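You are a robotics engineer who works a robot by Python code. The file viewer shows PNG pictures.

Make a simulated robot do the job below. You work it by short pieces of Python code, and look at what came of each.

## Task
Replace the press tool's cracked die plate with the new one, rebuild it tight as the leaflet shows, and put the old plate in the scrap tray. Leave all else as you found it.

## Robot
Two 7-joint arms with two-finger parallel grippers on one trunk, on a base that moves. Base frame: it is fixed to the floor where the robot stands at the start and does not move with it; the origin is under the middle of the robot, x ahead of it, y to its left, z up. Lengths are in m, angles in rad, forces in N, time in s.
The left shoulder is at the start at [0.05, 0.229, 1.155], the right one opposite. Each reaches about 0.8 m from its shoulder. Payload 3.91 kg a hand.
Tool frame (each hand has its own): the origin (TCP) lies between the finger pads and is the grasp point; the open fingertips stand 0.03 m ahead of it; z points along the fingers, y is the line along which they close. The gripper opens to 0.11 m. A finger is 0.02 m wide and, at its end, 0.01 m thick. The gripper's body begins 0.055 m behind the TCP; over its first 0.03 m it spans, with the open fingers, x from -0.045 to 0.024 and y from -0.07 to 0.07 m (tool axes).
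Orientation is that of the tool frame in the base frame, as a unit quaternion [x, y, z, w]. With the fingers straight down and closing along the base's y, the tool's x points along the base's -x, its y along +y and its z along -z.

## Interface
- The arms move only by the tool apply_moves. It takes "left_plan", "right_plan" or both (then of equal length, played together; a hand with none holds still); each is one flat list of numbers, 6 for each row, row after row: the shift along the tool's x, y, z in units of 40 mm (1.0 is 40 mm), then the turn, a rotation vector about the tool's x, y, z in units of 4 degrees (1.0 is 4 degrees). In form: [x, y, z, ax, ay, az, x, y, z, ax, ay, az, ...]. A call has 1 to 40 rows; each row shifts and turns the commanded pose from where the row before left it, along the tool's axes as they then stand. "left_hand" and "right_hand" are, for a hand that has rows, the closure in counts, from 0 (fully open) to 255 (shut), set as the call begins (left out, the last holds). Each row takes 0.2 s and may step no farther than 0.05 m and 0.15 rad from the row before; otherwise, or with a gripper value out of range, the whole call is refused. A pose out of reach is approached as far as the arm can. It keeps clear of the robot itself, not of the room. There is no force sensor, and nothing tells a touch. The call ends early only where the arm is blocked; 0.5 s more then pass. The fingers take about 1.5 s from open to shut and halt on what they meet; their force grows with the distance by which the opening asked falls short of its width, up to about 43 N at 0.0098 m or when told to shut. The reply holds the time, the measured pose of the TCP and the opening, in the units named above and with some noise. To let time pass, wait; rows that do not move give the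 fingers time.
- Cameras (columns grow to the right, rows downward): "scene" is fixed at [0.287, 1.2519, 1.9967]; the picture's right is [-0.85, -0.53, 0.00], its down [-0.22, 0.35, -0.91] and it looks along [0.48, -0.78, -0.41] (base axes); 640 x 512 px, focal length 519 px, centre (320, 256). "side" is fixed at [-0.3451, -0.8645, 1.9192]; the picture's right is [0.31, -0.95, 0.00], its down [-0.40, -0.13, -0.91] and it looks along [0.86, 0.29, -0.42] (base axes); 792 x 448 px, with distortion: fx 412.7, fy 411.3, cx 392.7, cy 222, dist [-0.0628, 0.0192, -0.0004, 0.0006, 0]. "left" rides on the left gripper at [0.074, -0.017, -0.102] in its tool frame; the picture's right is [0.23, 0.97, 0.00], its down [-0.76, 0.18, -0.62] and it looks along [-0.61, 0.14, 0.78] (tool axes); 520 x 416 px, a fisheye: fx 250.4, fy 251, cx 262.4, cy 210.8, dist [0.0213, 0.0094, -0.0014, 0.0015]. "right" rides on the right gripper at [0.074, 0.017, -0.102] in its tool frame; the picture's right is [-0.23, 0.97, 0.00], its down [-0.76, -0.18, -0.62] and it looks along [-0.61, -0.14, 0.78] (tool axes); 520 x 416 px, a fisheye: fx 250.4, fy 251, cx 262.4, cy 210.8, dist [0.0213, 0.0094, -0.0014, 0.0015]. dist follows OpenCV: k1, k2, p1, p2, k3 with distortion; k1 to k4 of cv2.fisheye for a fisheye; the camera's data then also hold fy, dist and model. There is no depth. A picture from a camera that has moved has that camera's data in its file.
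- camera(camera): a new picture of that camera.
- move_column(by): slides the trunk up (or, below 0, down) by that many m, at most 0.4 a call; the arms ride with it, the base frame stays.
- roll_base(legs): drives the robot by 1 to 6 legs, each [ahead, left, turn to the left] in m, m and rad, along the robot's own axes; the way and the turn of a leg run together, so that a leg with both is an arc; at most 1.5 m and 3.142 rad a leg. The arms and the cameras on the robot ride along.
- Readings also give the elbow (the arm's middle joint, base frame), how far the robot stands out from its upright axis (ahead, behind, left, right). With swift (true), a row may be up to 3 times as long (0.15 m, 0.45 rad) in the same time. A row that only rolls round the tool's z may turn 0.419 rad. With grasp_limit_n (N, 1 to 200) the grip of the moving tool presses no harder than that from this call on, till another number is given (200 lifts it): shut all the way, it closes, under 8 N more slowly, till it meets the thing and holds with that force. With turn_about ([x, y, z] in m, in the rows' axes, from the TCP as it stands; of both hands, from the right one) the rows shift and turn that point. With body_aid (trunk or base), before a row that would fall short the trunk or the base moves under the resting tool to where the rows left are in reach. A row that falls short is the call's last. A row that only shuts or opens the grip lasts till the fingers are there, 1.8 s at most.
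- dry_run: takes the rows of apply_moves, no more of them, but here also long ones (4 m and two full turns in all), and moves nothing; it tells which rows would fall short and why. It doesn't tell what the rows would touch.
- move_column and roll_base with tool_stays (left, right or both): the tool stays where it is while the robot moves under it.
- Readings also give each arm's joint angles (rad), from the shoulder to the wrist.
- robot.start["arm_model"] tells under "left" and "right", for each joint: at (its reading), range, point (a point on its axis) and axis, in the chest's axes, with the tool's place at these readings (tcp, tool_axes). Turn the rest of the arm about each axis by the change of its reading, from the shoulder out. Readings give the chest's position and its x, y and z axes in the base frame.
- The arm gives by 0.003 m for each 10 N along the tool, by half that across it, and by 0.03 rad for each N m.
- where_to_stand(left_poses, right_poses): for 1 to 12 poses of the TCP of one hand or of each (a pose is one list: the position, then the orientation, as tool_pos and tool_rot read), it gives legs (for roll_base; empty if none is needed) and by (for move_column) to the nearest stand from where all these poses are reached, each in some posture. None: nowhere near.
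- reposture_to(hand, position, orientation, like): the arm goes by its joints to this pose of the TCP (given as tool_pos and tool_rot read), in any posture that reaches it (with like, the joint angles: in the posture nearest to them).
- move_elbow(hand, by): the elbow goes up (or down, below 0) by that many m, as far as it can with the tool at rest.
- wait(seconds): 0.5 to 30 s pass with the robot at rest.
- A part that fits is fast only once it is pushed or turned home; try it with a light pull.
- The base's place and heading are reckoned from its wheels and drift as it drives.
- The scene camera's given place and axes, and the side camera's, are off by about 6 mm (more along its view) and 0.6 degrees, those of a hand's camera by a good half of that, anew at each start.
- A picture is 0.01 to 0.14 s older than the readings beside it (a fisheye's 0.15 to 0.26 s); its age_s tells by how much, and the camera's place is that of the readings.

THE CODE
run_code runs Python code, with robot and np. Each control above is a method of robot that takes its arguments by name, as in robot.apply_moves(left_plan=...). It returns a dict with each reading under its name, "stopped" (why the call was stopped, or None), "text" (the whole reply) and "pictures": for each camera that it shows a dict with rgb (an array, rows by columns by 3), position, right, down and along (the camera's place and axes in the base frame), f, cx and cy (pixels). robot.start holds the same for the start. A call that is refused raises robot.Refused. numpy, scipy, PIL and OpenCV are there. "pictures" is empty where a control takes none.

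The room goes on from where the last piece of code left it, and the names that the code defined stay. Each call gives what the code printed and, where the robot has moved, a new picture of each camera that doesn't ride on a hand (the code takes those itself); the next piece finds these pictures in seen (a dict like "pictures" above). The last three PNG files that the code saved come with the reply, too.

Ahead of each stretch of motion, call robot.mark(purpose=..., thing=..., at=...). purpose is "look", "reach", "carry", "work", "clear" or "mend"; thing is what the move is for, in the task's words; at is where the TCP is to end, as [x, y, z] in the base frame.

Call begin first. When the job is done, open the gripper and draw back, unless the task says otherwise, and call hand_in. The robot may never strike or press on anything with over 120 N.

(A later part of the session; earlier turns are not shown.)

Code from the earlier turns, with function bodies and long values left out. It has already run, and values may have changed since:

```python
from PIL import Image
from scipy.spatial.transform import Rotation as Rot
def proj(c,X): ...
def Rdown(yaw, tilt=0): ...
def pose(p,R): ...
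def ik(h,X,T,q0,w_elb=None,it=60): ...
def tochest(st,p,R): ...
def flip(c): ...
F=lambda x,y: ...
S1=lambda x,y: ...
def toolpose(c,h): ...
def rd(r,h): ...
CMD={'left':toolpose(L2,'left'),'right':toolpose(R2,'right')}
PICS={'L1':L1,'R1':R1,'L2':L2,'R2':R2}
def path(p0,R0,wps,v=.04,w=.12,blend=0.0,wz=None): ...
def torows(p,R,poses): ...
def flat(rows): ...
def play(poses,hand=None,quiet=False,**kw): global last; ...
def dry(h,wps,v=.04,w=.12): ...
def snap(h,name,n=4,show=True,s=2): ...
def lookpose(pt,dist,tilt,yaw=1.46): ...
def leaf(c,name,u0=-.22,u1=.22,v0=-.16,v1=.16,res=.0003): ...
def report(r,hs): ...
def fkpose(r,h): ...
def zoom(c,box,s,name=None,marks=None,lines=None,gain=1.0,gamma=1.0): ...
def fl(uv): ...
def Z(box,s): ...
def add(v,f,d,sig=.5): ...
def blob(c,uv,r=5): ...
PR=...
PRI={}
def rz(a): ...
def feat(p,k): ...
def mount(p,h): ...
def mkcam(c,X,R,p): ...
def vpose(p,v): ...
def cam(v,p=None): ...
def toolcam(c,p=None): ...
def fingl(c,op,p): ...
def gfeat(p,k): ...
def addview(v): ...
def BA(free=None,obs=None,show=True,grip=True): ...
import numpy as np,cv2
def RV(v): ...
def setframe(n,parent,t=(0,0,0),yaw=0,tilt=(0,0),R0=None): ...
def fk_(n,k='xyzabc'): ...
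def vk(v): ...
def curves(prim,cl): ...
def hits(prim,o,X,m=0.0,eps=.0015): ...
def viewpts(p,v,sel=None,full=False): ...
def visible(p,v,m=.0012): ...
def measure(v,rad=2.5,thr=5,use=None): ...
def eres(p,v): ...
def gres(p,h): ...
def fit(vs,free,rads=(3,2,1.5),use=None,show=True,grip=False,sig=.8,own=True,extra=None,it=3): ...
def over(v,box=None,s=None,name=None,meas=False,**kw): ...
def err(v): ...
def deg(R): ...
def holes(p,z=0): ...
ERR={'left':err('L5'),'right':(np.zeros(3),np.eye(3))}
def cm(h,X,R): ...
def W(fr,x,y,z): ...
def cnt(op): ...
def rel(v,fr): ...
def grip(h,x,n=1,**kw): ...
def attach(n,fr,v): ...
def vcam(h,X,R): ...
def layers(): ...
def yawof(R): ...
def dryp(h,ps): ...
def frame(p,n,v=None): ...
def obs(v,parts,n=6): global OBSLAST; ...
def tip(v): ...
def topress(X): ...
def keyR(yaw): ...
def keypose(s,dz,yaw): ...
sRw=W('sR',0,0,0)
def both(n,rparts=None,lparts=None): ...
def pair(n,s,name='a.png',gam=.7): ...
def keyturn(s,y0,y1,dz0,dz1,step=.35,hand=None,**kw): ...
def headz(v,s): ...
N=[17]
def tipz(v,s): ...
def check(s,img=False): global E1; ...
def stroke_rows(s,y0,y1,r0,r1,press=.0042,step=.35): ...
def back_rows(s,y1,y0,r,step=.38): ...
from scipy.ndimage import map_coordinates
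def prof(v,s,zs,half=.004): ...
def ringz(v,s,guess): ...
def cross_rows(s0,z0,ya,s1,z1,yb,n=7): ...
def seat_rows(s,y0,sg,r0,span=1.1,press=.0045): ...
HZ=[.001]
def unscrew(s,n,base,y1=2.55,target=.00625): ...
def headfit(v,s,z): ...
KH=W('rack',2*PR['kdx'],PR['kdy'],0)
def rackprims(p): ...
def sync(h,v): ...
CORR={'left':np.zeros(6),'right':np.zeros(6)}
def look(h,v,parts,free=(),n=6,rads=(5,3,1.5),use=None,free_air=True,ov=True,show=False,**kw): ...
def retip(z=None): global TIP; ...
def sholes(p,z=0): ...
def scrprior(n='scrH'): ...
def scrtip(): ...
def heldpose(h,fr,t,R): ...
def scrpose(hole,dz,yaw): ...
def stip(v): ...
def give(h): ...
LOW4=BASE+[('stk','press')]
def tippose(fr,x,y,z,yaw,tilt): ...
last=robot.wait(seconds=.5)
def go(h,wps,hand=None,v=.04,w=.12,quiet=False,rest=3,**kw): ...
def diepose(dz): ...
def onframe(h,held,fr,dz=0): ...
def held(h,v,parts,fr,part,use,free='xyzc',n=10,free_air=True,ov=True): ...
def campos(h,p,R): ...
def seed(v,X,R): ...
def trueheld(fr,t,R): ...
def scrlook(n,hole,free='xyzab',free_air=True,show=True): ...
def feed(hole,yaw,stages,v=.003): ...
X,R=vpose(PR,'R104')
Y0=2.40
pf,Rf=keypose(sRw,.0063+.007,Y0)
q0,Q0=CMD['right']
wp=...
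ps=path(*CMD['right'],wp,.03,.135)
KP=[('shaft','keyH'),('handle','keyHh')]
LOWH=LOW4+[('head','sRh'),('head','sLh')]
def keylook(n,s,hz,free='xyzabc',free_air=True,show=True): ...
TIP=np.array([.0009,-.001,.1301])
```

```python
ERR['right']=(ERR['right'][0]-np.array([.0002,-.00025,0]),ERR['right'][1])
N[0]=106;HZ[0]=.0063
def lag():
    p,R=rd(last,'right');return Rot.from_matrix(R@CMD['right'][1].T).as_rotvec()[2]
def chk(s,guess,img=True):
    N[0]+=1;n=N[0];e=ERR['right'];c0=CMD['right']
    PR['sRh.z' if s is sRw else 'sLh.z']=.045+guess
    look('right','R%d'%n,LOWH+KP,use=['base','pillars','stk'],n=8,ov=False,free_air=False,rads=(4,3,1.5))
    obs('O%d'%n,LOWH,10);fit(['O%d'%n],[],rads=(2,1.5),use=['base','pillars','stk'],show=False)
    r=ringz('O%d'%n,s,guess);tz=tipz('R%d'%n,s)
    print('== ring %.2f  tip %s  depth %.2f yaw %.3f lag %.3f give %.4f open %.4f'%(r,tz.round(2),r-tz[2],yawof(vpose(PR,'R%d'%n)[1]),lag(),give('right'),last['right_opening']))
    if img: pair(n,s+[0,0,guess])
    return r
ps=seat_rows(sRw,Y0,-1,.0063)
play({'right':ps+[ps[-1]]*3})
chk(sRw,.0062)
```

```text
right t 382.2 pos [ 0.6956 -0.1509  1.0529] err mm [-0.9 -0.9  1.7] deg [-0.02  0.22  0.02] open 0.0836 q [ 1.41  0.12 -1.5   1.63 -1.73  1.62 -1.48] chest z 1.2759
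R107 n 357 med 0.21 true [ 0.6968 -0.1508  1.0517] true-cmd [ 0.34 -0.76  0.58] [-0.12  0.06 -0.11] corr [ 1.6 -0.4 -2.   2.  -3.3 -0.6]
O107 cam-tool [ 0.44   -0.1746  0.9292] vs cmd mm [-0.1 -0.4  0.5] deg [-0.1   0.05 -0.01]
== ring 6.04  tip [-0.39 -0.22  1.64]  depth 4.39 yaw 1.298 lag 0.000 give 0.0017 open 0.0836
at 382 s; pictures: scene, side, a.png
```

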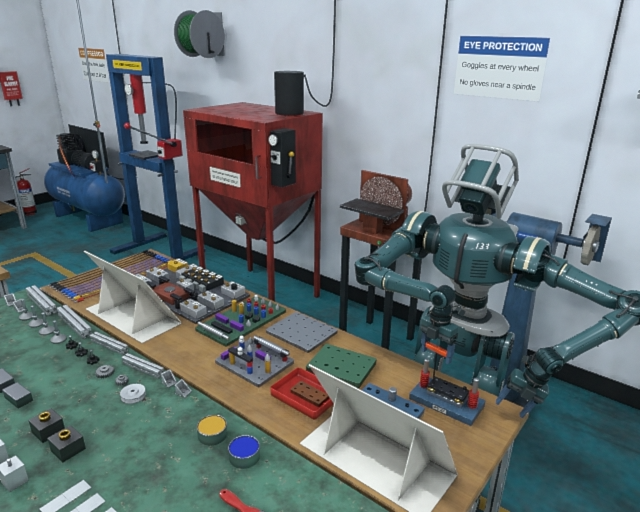

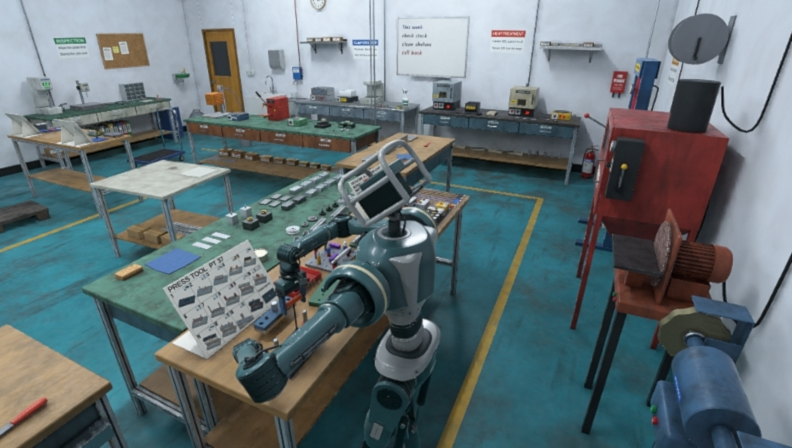

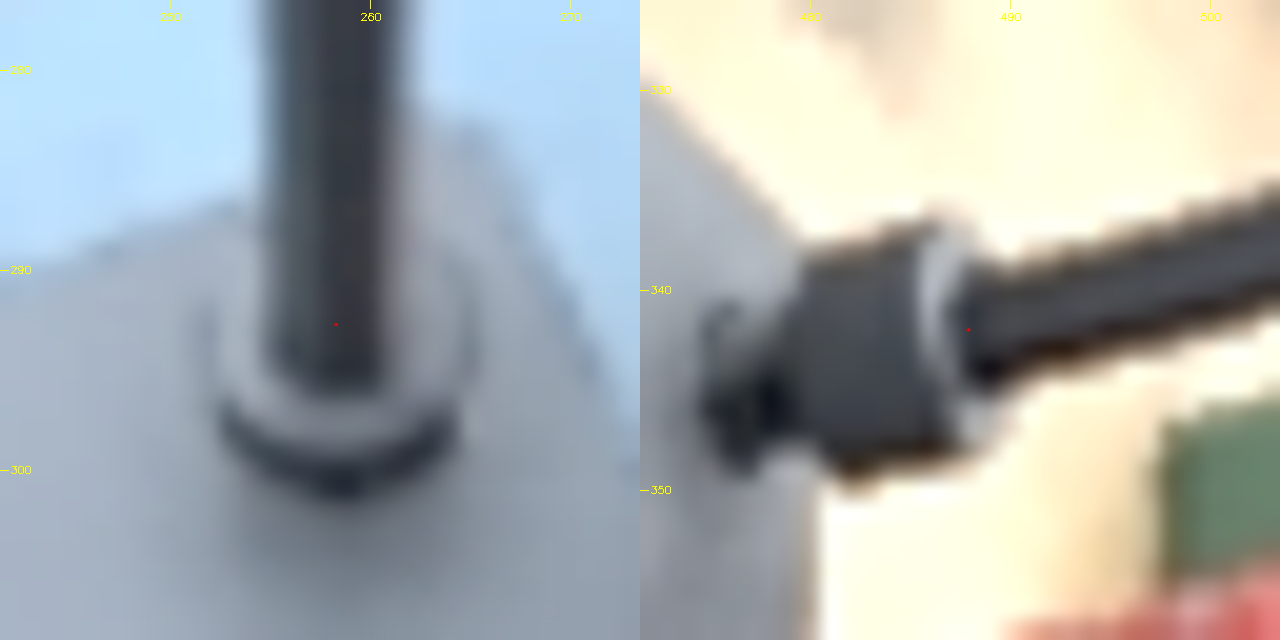

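```python
PIT=.00125/(2*np.pi)
def turn_rows(s,ya,yb,ra,press=.0047,step=.35):
    n=int(np.ceil(abs(yb-ya)/step));return [keypose(s,ra-press+(yb-ya)*k/n*PIT,ya+(yb-ya)*k/n) for k in range(1,n+1)]
Y1=Y0-5.236
ps=turn_rows(sRw,Y0-1.1,Y1,.0060);dryp('right',ps)
play({'right':ps+[ps[-1]]*3})
chk(sRw,.0052)
```

```text
12 every row is in reach
right t 385.3 pos [ 0.696  -0.1496  1.0506] err mm [-0.5  0.3  0.8] deg [-0.13 -0.11 -0.11] open 0.0836 q [ 1.25  0.09 -1.33  1.61 -1.87  1.78  2.62] chest z 1.2738
R108 n 219 med 0.25 true [ 0.6978 -0.1501  1.0527] true-cmd [ 1.3  -0.16  2.86] [-0.33 -0.12  0.08] corr [ 1.3 -1.7 -0.8 -4.3 -2.2  3.8]
O108 cam-tool [ 0.4402 -0.1747  0.9293] vs cmd mm [ 0.  -0.4  0.6] deg [-0.09  0.06 -0.01]
== ring 5.12  tip [ 0.98 -0.11  2.6 ]  depth 2.52 yaw -2.835 lag -0.002 give 0.0008 open 0.0836
at 385 s; pictures: scene, side, a.png
```

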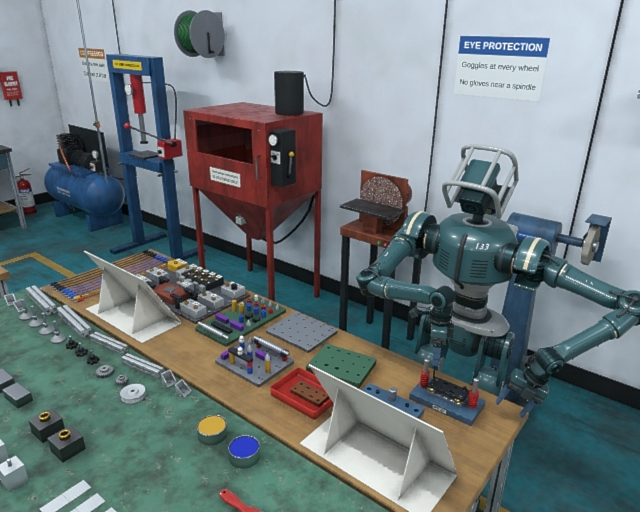

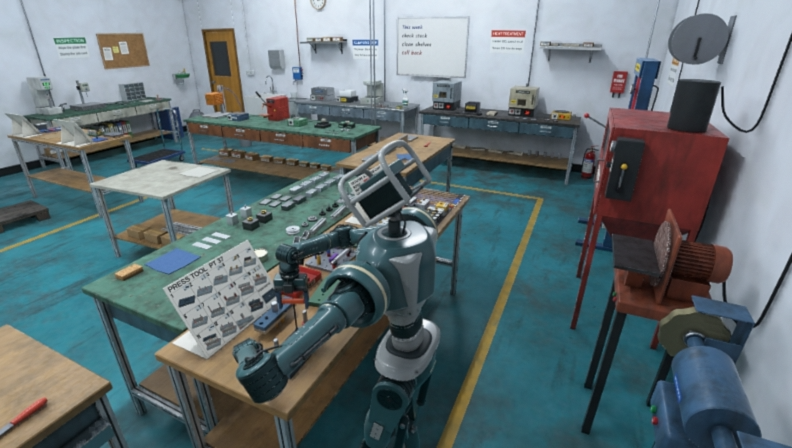

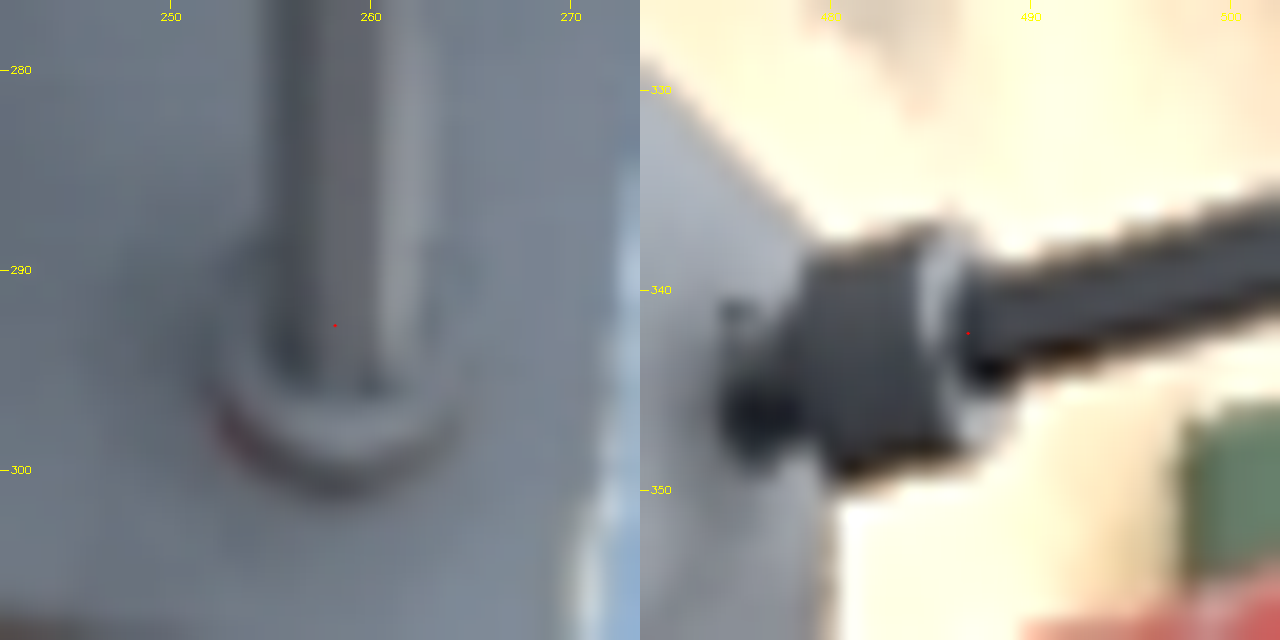

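```python
def aim(s,r):
    N[0]+=1;n=N[0]
    PR['sRh.z' if s is sRw else 'sLh.z']=.045+r
    look('right','R%d'%n,LOWH+KP,use=['base','pillars','stk'],n=10,ov=False,free_air=False,rads=(4,3,1.5))
    obs('O%d'%n,LOWH+[('shaft','keyH@R%d'%n)],8);fit(['O%d'%n],[],rads=(2,1.5),use=['base','pillars','stk'],show=False)
    fit(['R%d'%n,'O%d'%n],[],rads=(3,2,1.5),use=['base','pillars','stk','shaft'],show=False)
    sync('right','R%d'%n);tz=tipz('R%d'%n,s+[0,0,r]);print('   aim: tip-head',tz.round(2));return tz
def cycle(s,r,y0=2.47,y1=-2.836,img=False):
    ps=back_rows(s,y1,y0,r);play({'right':ps+[ps[-1]]*2},quiet=True)
    if last['stopped']: return None
    tz=aim(s,r)
    if np.hypot(*tz[:2])>2.5 or tz[2]<-.5: print('off');return None
    ps=stroke_rows(s,y0,y1,r,r-5.236*PIT,press=.0047);play({'right':ps+[ps[-1]]*2},quiet=True)
    if last['stopped']: return None
    return chk(s,r-5.236*PIT,img)
r=cycle(sRw,.0052,img=True)
```

```text
R109 n 253 med 0.19 true [ 0.6966 -0.1506  1.0559] true-cmd [ 0.06 -0.63 -0.64] [-0.18 -0.09  0.17] corr [ 1.7 -1.3 -0.9 -0.2 -2.3  1.3]
O109 cam-tool [ 0.4401 -0.1745  0.9291] vs cmd mm [-0.  -0.2  0.4] deg [-0.12  0.05 -0.01]
   aim: tip-head [-0.42 -0.18  0.23]
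R110 n 211 med 0.22 true [ 0.6974 -0.1509  1.0512] true-cmd [ 1.31 -1.47  0.57] [-0.05 -0.18  0.04] corr [ 1.5 -1.1 -0.3 -4.  -2.7  5.9]
O110 cam-tool [ 0.4401 -0.1745  0.9292] vs cmd mm [-0.  -0.3  0.5] deg [-0.1   0.06 -0.01]
== ring 4.26  tip [ 0.9  -0.24  1.09]  depth 3.18 yaw -2.836 lag -0.002 give -0.0000 open 0.0836
at 394 s; pictures: scene, side, a.png
```

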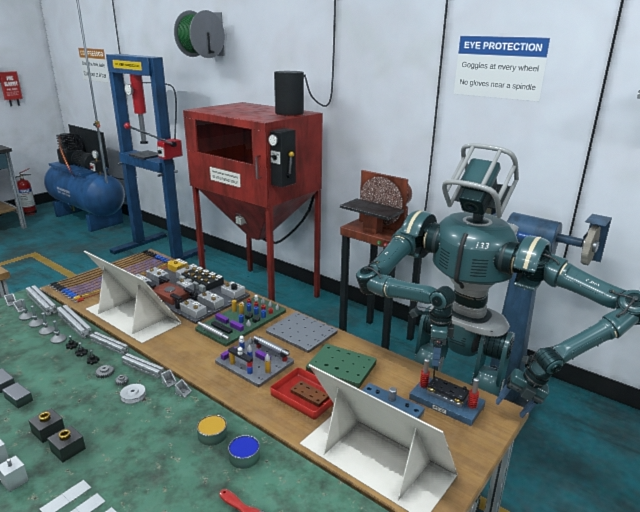

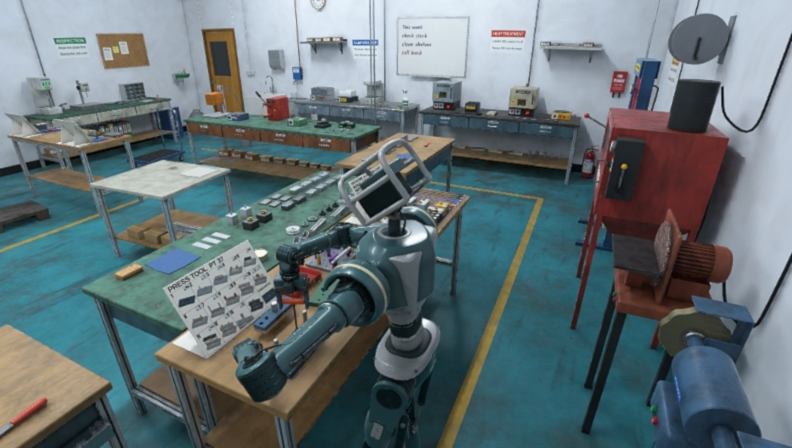

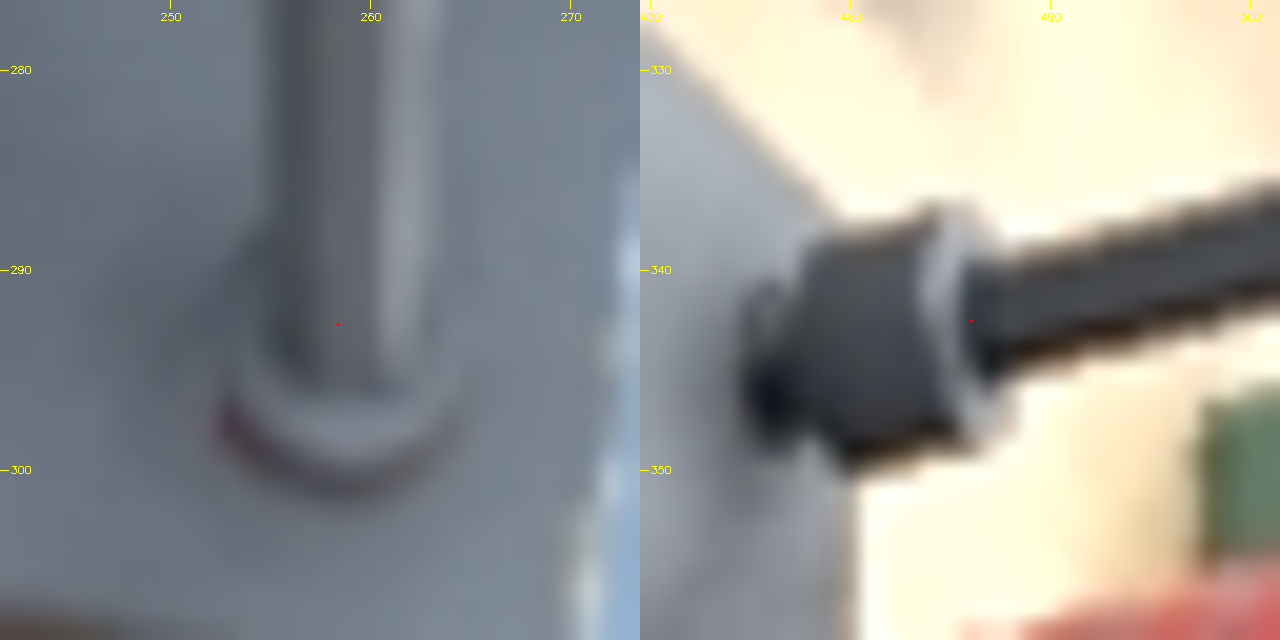

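```python
def cycle(s,r,y0=2.47,y1=-2.836,img=False,yend=None):
    ps=back_rows(s,y1,y0,r+.001);play({'right':ps+[ps[-1]]*2},quiet=True)
    if last['stopped']: return None
    tz=aim(s,r)
    if np.hypot(*tz[:2])>2.5 or tz[2]<-.5: print('off');return None
    ye=y1 if yend is None else yend;dr=(y0-.07-ye)*PIT
    ps=stroke_rows(s,y0,ye,r,r-dr,press=.0047);play({'right':ps+[ps[-1]]*2},quiet=True)
    if last['stopped']: return None
    return chk(s,r-dr,img)
rr=.00425
for i in range(3):
    m=cycle(sRw,rr,img=(i==2))
    rr-=5.236*PIT
    if m is None or abs(m-rr*1e3)>.35: print('stop',m,rr);break
print(rr)
```

```text
R111 n 258 med 0.24 true [ 0.6971 -0.151   1.0584] true-cmd [ 1.01 -1.5   0.03] [-0.06  0.06 -0.33] corr [ 1.4 -1.5 -1.1 -0.5 -3.2  0.8]
O111 cam-tool [ 0.44   -0.1745  0.9291] vs cmd mm [-0.1 -0.2  0.4] deg [-0.12  0.05 -0.01]
   aim: tip-head [-0.09 -0.21  3.56]
R112 n 212 med 0.27 true [ 0.6968 -0.1508  1.0505] true-cmd [ 1.5  -1.06  1.32] [-0.07 -0.42  0.41] corr [ 1.2 -0.9 -0.2 -3.2 -3.   3.8]
O112 cam-tool [ 0.4402 -0.1747  0.9294] vs cmd mm [ 0.1 -0.4  0.7] deg [-0.08  0.06 -0.01]
== ring 3.22  tip [ 1.   -0.18  0.44]  depth 2.79 yaw -2.830 lag 0.004 give -0.0000 open 0.0836
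R113 n 253 med 0.21 true [ 0.6963 -0.1507  1.0557] true-cmd [ 0.97 -0.94 -1.19] [ 0.31 -0.05  0.08] corr [ 0.8 -1.4 -1.   1.6 -2.8  1. ]
O113 cam-tool [ 0.4401 -0.1745  0.9291] vs cmd mm [-0.  -0.2  0.4] deg [-0.12  0.05 -0.02]
   aim: tip-head [-0.42  0.83  2.26]
R114 n 208 med 0.23 true [ 0.6972 -0.1511  1.0492] true-cmd [ 1.76 -1.05  1.22] [ 0.09 -0.26  0.19] corr [ 1.6 -0.5 -0.4 -3.4 -2.7  4.8]
O114 cam-tool [ 0.4401 -0.1745  0.9291] vs cmd mm [-0.  -0.3  0.4] deg [-0.11  0.05 -0.02]
== ring 2.42  tip [ 0.83 -0.25 -0.91]  depth 3.33 yaw -2.833 lag -0.000 give 0.0007 open 0.0836
R115 n 251 med 0.22 true [ 0.6967 -0.1509  1.0548] true-cmd [ 1.26 -0.79 -0.92] [-0.06 -0.13  0.05] corr [ 1.3 -1.9 -1.2  0.2 -2.8  1.2]
O115 cam-tool [ 0.4401 -0.1745  0.9291] vs cmd mm [-0.  -0.2  0.4] deg [-0.12  0.05 -0.01]
   aim: tip-head [ 0.01 -0.32  2.42]
R116 n 206 med 0.27 true [ 0.6969 -0.1505  1.0483] true-cmd [ 0.96 -0.98  1.7 ] [-0.27 -0.46 -0.09] corr [ 1.3 -1.7 -0.3 -4.4 -3.6  4.9]
O116 cam-tool [ 0.4401 -0.1745  0.9294] vs cmd mm [-0.1 -0.3  0.7] deg [-0.1   0.06 -0.  ]
== ring 1.39  tip [ 0.87 -0.24 -1.75]  depth 3.14 yaw -2.838 lag -0.004 give 0.0005 open 0.0836
0.0011249926923906346
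at 418 s; pictures: scene, side, a.png
```

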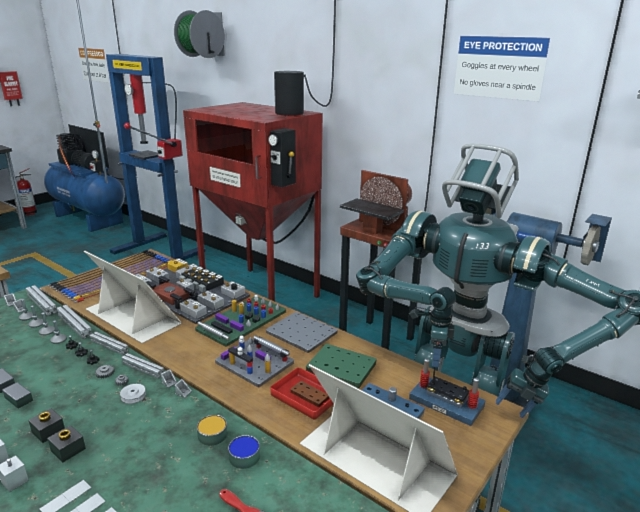

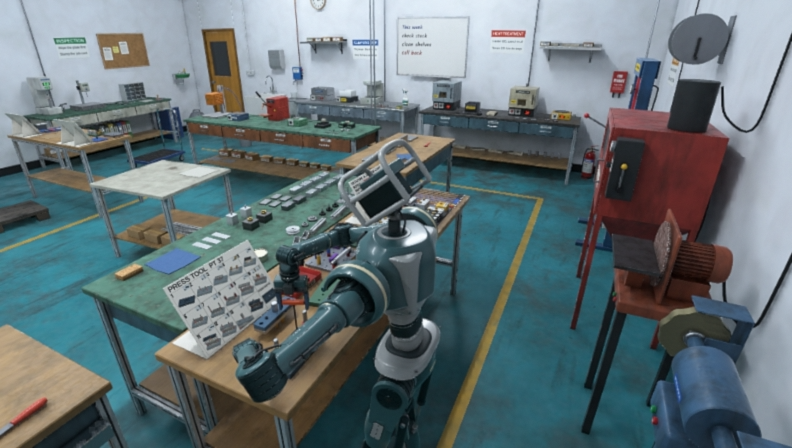

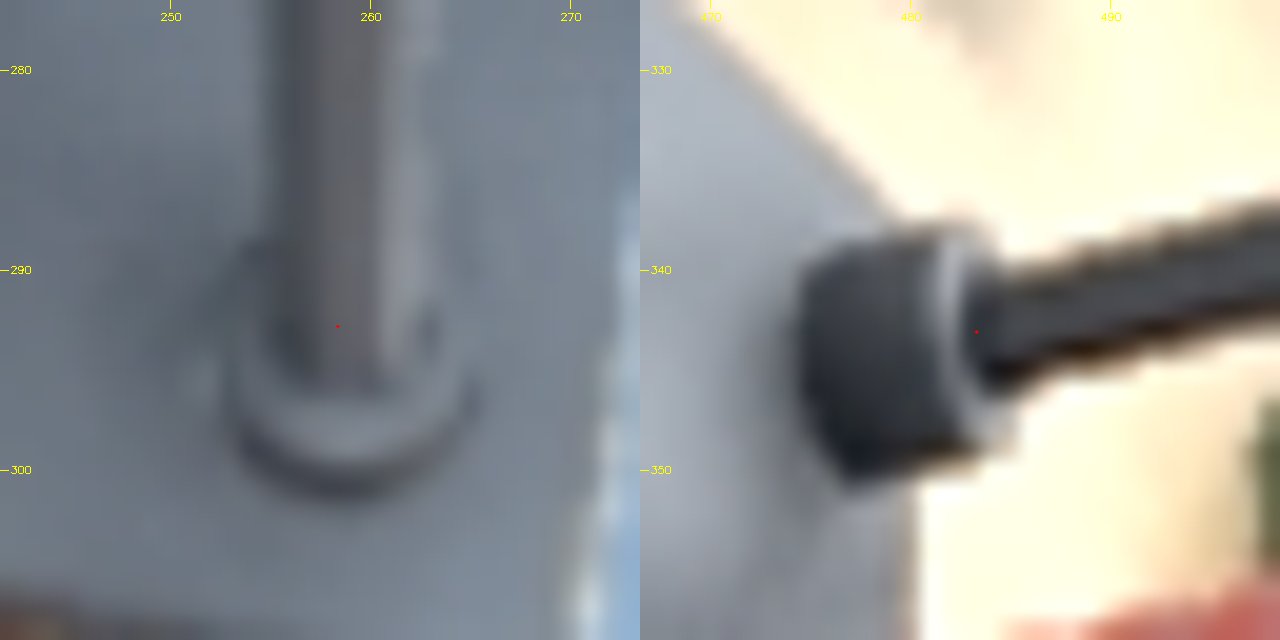

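```python
m=cycle(sRw,.0013,yend=2.40-4.189,img=True)
```

```text
R117 n 259 med 0.24 true [ 0.6956 -0.1514  1.0549] true-cmd [-0.4  -1.78  0.36] [-0.06 -0.24 -0.16] corr [ 2.1 -1.3 -0.9 -0.3 -4.6  2. ]
O117 cam-tool [ 0.44   -0.1745  0.929 ] vs cmd mm [-0.1 -0.2  0.3] deg [-0.12  0.05 -0.01]
   aim: tip-head [-1.   -0.57  3.39]
R118 n 420 med 0.40 true [ 0.6976 -0.1496  1.0471] true-cmd [1.91 0.12 1.35] [-0.41 -0.08  0.31] corr [ 1.8 -1.  -1.8 -6.  -2.6 12.1]
O118 cam-tool [ 0.4399 -0.1749  0.9295] vs cmd mm [-0.2 -0.6  0.8] deg [-0.09  0.05 -0.01]
== ring 0.43  tip [ 0.72  0.33 -3.03]  depth 3.46 yaw -1.784 lag -0.004 give 0.0014 open 0.0836
at 426 s; pictures: scene, side, a.png
```

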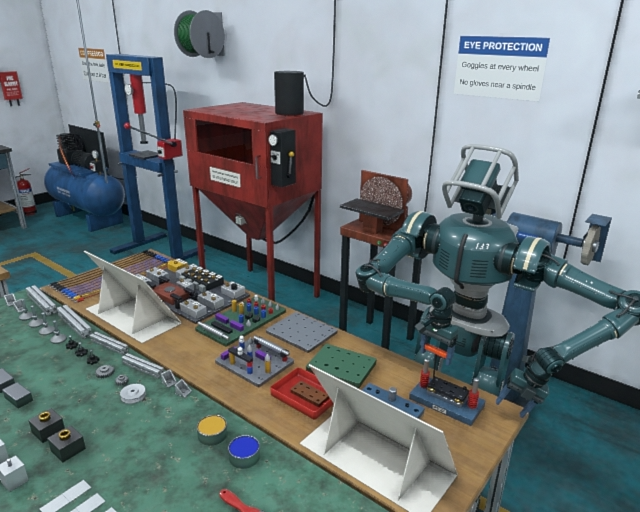

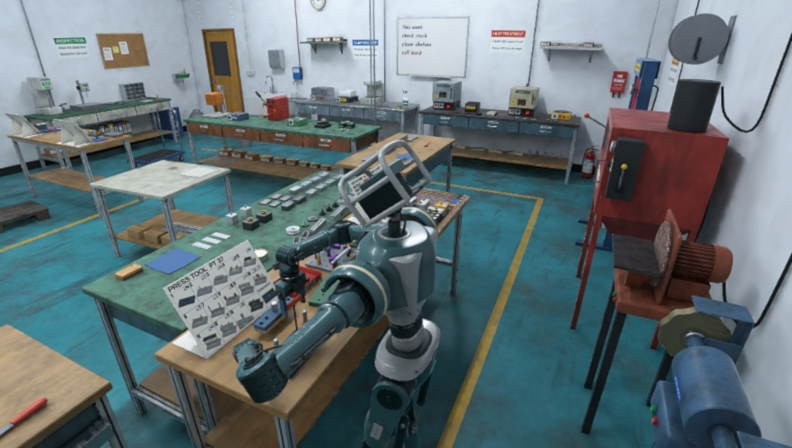

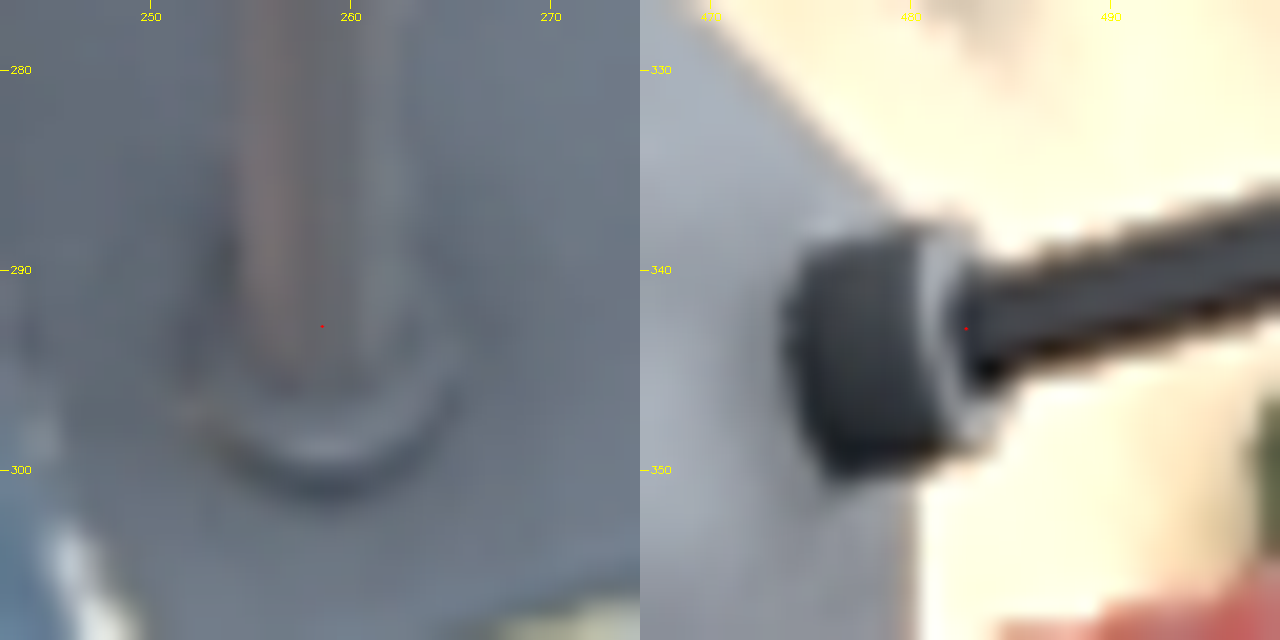

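```python
def keyc(n=4):
    look('right','Rtmp',LOWH+KP,use=['base','pillars','stk'],n=n,ov=False,free_air=False,rads=(4,3,1.5))
    k0={k:PR[k] for k in fk_('keyH')};pc=PRI['keyH.c'];PRI['keyH.c']=(0,.2)
    fit(['Rtmp'],fk_('keyH','xc'),rads=(7,4,1.5),use=['handle'],own=False,show=False)
    c=PR['keyH.c'];PR.update(k0);PRI['keyH.c']=pc
    return c,yawof(vpose(PR,'Rtmp')[1])
def creep(s,y,r,step,nmax,thr):
    for i in range(nmax):
        y-=step;play({'right':[keypose(s,r-.005,y)]},quiet=True)
        l=lag();print('y %.3f lag %.3f give %.4f open %.4f t %.1f'%(y,l,give('right'),last['right_opening'],last['time']))
        if l>thr or last['stopped']: break
    return y
ya=2.40-4.189;y0=ya+np.pi+.07
ps=back_rows(sRw,ya,y0,.0004+.001);play({'right':ps+[ps[-1]]*2},quiet=True)
tz=aim(sRw,.0004)
ps=stroke_rows(sRw,y0,y0-.6,.0004,.0003,press=.005,step=.14);play({'right':ps},quiet=True);print('lag',lag(),'give',give('right'))
y=y0-.6
if lag()<.015: y=creep(sRw,y,.0002,.12,16,.014)
chk(sRw,.0002)
```

```text
R119 n 421 med 0.28 true [ 0.6978 -0.1505  1.0515] true-cmd [ 2.06 -0.71 -1.8 ] [ 0.08 -0.22 -0.17] corr [ 1.1 -0.7 -1.5  0.3 -1.9 -0.4]
O119 cam-tool [ 0.44   -0.1747  0.9291] vs cmd mm [-0.2 -0.4  0.4] deg [-0.11  0.05 -0.02]
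   aim: tip-head [1.16 0.63 0.84]
lag 0.0011945728081556326 give 0.0017815124178990338
y 0.703 lag 0.003 give 0.0019 open 0.0836 t 430.7
y 0.583 lag 0.002 give 0.0019 open 0.0836 t 431.2
y 0.463 lag 0.000 give 0.0027 open 0.0836 t 431.8
y 0.343 lag 0.004 give 0.0027 open 0.0836 t 432.3
y 0.223 lag 0.005 give 0.0026 open 0.0836 t 432.9
y 0.103 lag 0.002 give 0.0026 open 0.0836 t 433.4
y -0.017 lag 0.004 give 0.0026 open 0.0836 t 433.9
y -0.137 lag 0.008 give 0.0014 open 0.0836 t 434.4
y -0.257 lag 0.011 give 0.0014 open 0.0836 t 434.9
y -0.377 lag 0.008 give 0.0014 open 0.0836 t 435.4
y -0.497 lag 0.005 give 0.0014 open 0.0836 t 436.2
y -0.617 lag 0.011 give 0.0014 open 0.0836 t 436.7
y -0.737 lag 0.010 give 0.0013 open 0.0836 t 437.3
y -0.857 lag 0.013 give 0.0013 open 0.0836 t 437.9
y -0.977 lag 0.016 give 0.0013 open 0.0836 t 438.4
R120 n 257 med 0.59 true [ 0.6974 -0.15    1.0498] true-cmd [1.95 0.4  3.41] [ 0.15 -0.27  0.92] corr [ 1.9 -1.4  1.  -3.  -2.5  1.9]
O120 cam-tool [ 0.4399 -0.1748  0.9293] vs cmd mm [-0.2 -0.5  0.6] deg [-0.1   0.05 -0.01]
== ring 0.47  tip [ 1.26  1.2  -0.27]  depth 0.75 yaw -0.960 lag 0.016 give 0.0013 open 0.0836
at 438 s; pictures: scene, side, a.png
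```

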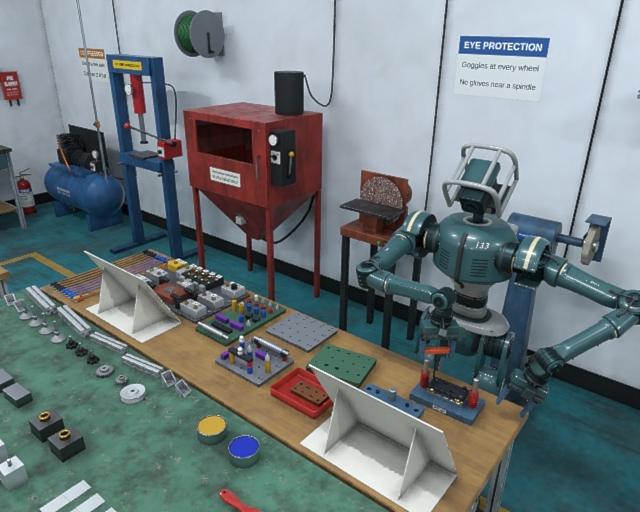

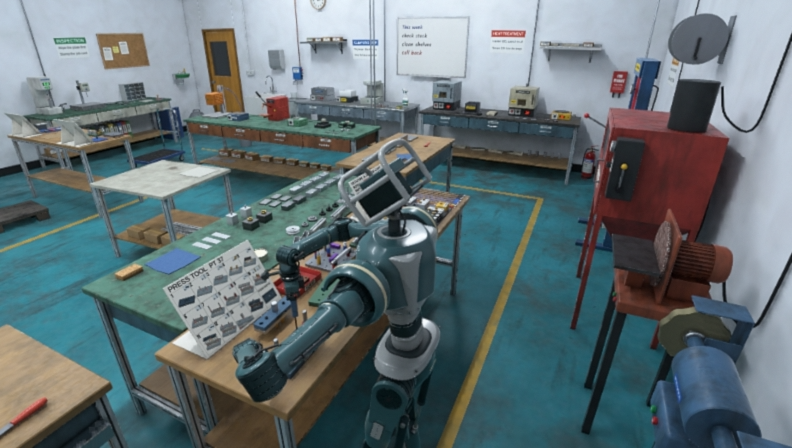

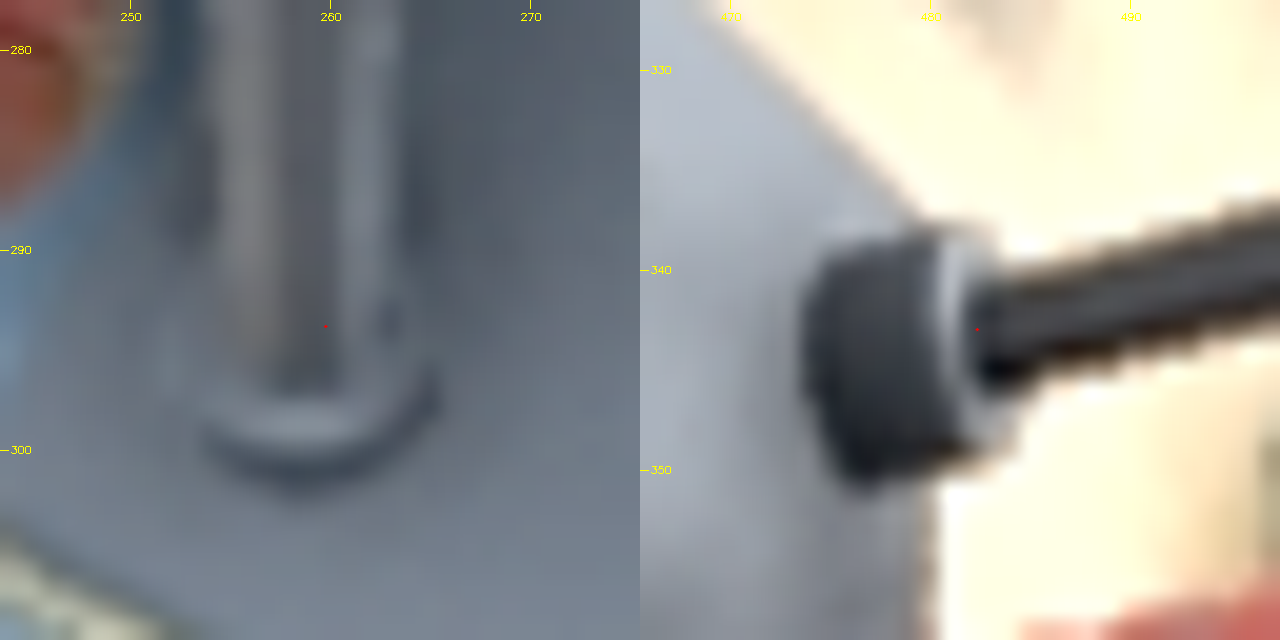

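```python
from scipy.optimize import least_squares
from scipy.ndimage import gaussian_filter
def gimg(v): return gaussian_filter(np.log(PICS[v]['rgb'].astype(float).mean(2)+25),.5)
def align(A,B,pts,dirs,x0=None):
    a=map_coordinates(A,[pts[:,1],pts[:,0]],order=3)
    def f(x):
        q=pts+x@dirs;b=map_coordinates(B,[q[:,1],q[:,0]],order=3);M=np.c_[b,np.ones(len(b))]
        return M@np.linalg.lstsq(M,a,rcond=None)[0]-a
    return least_squares(f,np.zeros(len(dirs)) if x0 is None else x0,diff_step=None,x_scale=1,loss='soft_l1',f_scale=.05,jac='3-point').x
def disc(c,r):
    g=np.mgrid[-r:r+1,-r:r+1].reshape(2,-1).T;g=g[(g**2).sum(1)<=r*r];return np.round(c)+g
def headshift(v0,v,s,r0,guess):
    """mm by which the head in v stands above that in v0 (head at rise r0 in v0)"""
    A,B=gimg(v0),gimg(v);c=cam(v0)
    feats=[W('press',.0188,.0139,.0375),W('press',.0486,-.0158,.0375),W('press',.0178,-.0139,.0375)] if s is sRw else [W('press',-.0188,-.0139,.0375),W('press',-.0178,.0139,.0375),W('press',-.0615,-.0287,.03)]
    pts=np.vstack([disc(proj(c,np.array([f]))[0],7) for f in feats]);g=align(A,B,pts,np.eye(2))
    d=c['position']-s;d[2]=0;d/=np.linalg.norm(d);t=np.array([-d[1],d[0],0])
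    P=np.array([s+[0,0,r0+z]+PR['hr']*(np.cos(a)*d+np.sin(a)*t) for a in np.linspace(-.9,.9,15) for z in np.linspace(-.003,.0009,12)])
    uv=proj(c,P);dz=(proj(c,P+[0,0,.001])-uv).mean(0)
    Bs=map_coordinates(B,np.mgrid[0:B.shape[0],0:B.shape[1]]+g[::-1,None,None],order=3)
    return align(A,Bs,uv,dz[None],np.array([guess]))[0],g
for v,gs in(('O106',0),('O107',-.2),('O108',-1),('O110',-2.1),('O112',-3.1),('O114',-4),('O116',-5),('O117',-5),('O118',-5.9),('O119',-5.9),('O120',-6.1)):
    print(v,*[np.round(x,2) for x in headshift('O103',v,sRw,.0063,gs)])
```

```text
O106 0.06 [-0.    0.01]
O107 -0.16 [0.03 0.17]
O108 -1.13 [0.2  0.26]
O110 -1.98 [0.09 0.11]
O112 -3.03 [0.18 0.36]
O114 -4.06 [0.06 0.25]
O116 -5.08 [0.05 0.22]
O117 -5.1 [0.04 0.02]
O118 -5.99 [-0.04  0.49]
O119 -5.98 [-0.02  0.18]
O120 -6.05 [0.15 0.53]
at 438 s; pictures: none, as the robot has not moved
```

```python
over('R120')
obs('O120b',LOWH+[('shaft','keyH@R120')],10);fit(['O120b'],[],rads=(2,1.5),use=['base','pillars','stk'],show=False)
fit(['R120','O120b'],[],rads=(5,3,2,1.5),use=['base','pillars','stk','shaft'],show=False)
print(tipz('R120',sRw),np.median(np.abs(eres(PR,'R120'))),keyc())
over('R120',name='b.png')
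```

```text
O120b cam-tool [ 0.4399 -0.1748  0.9293] vs cmd mm [-0.2 -0.5  0.6] deg [-0.1   0.05 -0.01]
Rtmp n 355 med 0.57 true [ 0.6977 -0.1505  1.0504] true-cmd [ 2.2  -0.05  3.95] [ 0.22 -0.1   1.84] corr [ 2.1 -1.9  1.6 -1.6  0.3 17.9]
[ 1.2346  0.2337 -0.6296] 0.5397623508723802 (-0.00842953226284456, np.float64(-0.9438846714710626))
at 438 s; pictures: R120o.png, b.png
```

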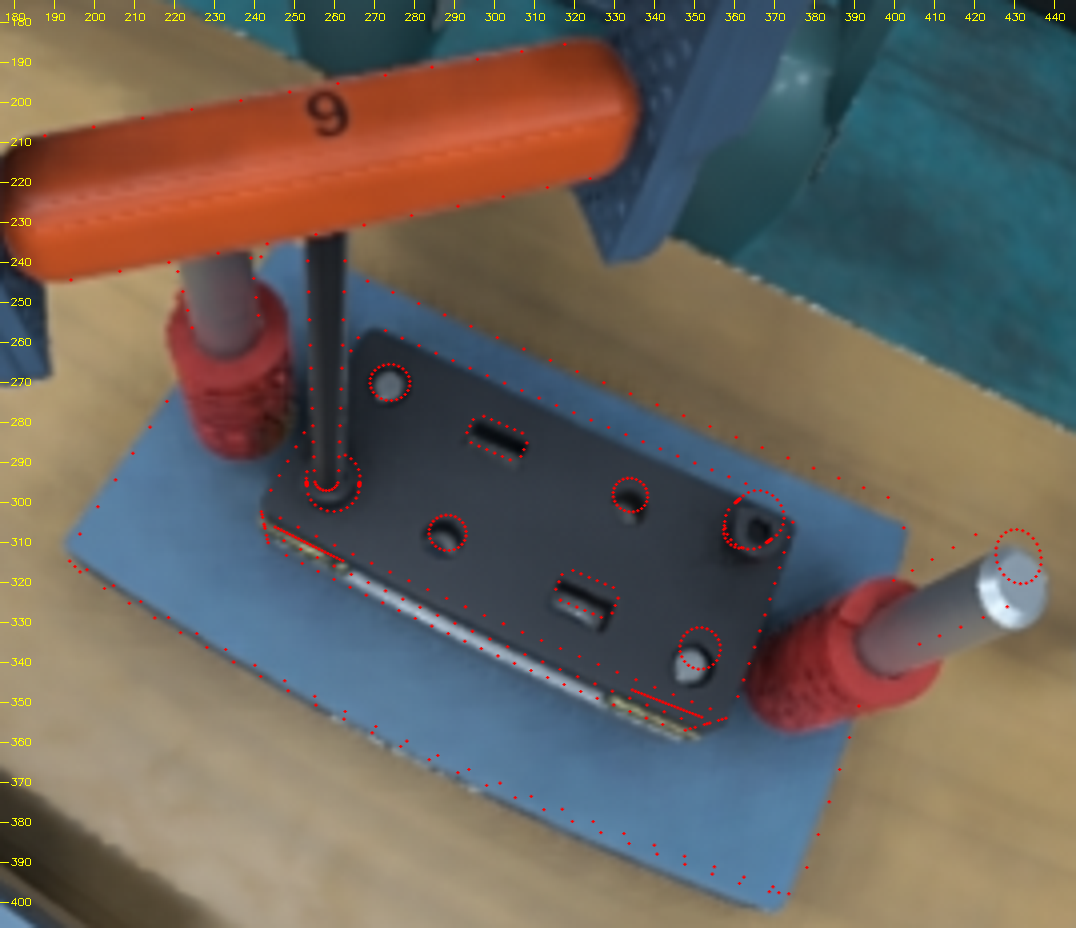

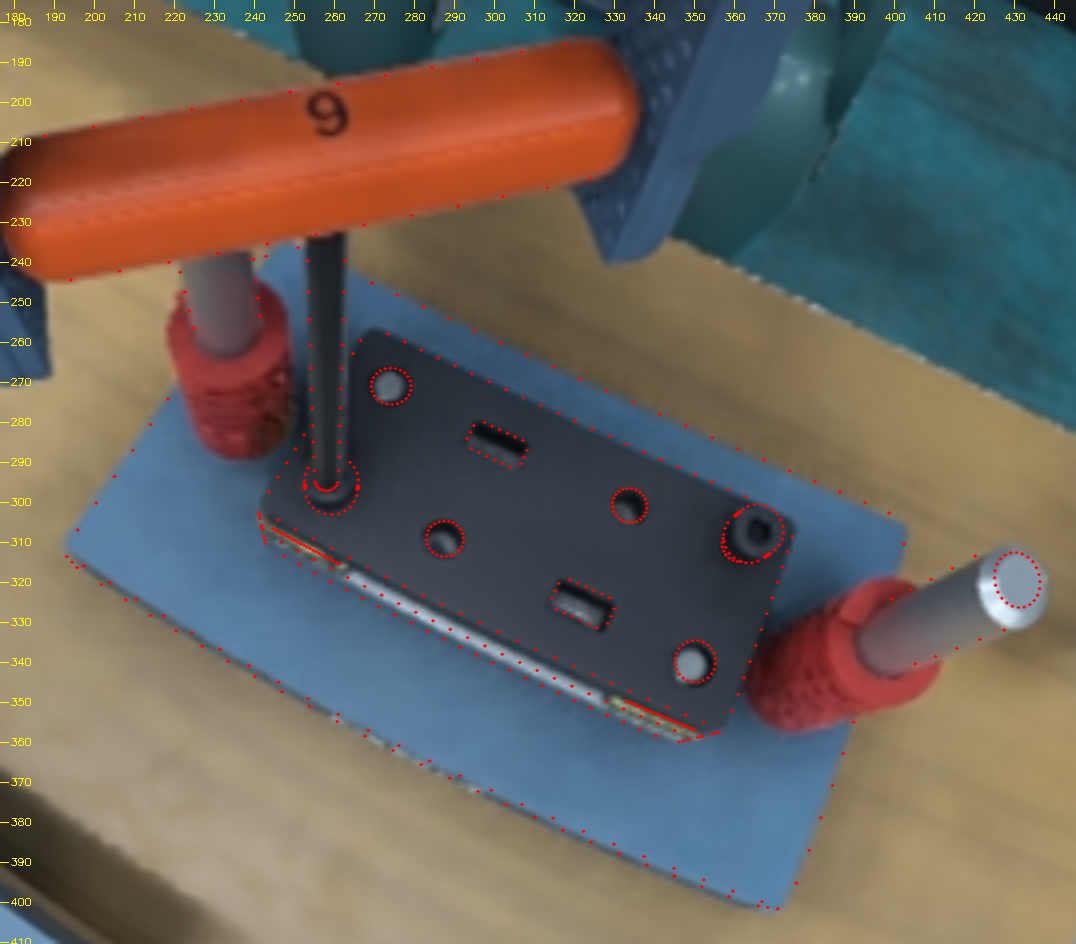

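```python
last=robot.wait(seconds=.5)
CORR['right']=np.array([.0013,-.0012,-.0005,-.002,-.003,.002])
chk(sRw,.0002);print(headshift('O103','O%d'%N[0],sRw,.0063,-6.1));print(keyc())
over('R%d'%N[0])
```

```text
R121 n 427 med 0.35 true [ 0.6973 -0.1502  1.0486] true-cmd [1.84 0.22 2.18] [ 0.03 -0.19  0.73] corr [ 1.6 -1.7 -0.4 -3.4 -1.1  0.1]
O121 cam-tool [ 0.4399 -0.1748  0.9293] vs cmd mm [-0.2 -0.6  0.6] deg [-0.1   0.05 -0.01]
== ring 0.45  tip [ 0.96  0.76 -1.5 ]  depth 1.95 yaw -0.963 lag 0.016 give 0.0013 open 0.0836
(np.float64(-6.09685371931908), array([0.1831, 0.6375]))
Rtmp n 428 med 0.36 true [ 0.6973 -0.1502  1.0486] true-cmd [1.84 0.21 2.16] [ 0.03 -0.19  0.73] corr [ 1.6 -1.7 -0.5 -3.4 -1.1  0.1]
(-0.008153698923565541, np.float64(-0.9631506158191813))
at 439 s; pictures: scene, side, a.png, R121o.png
```

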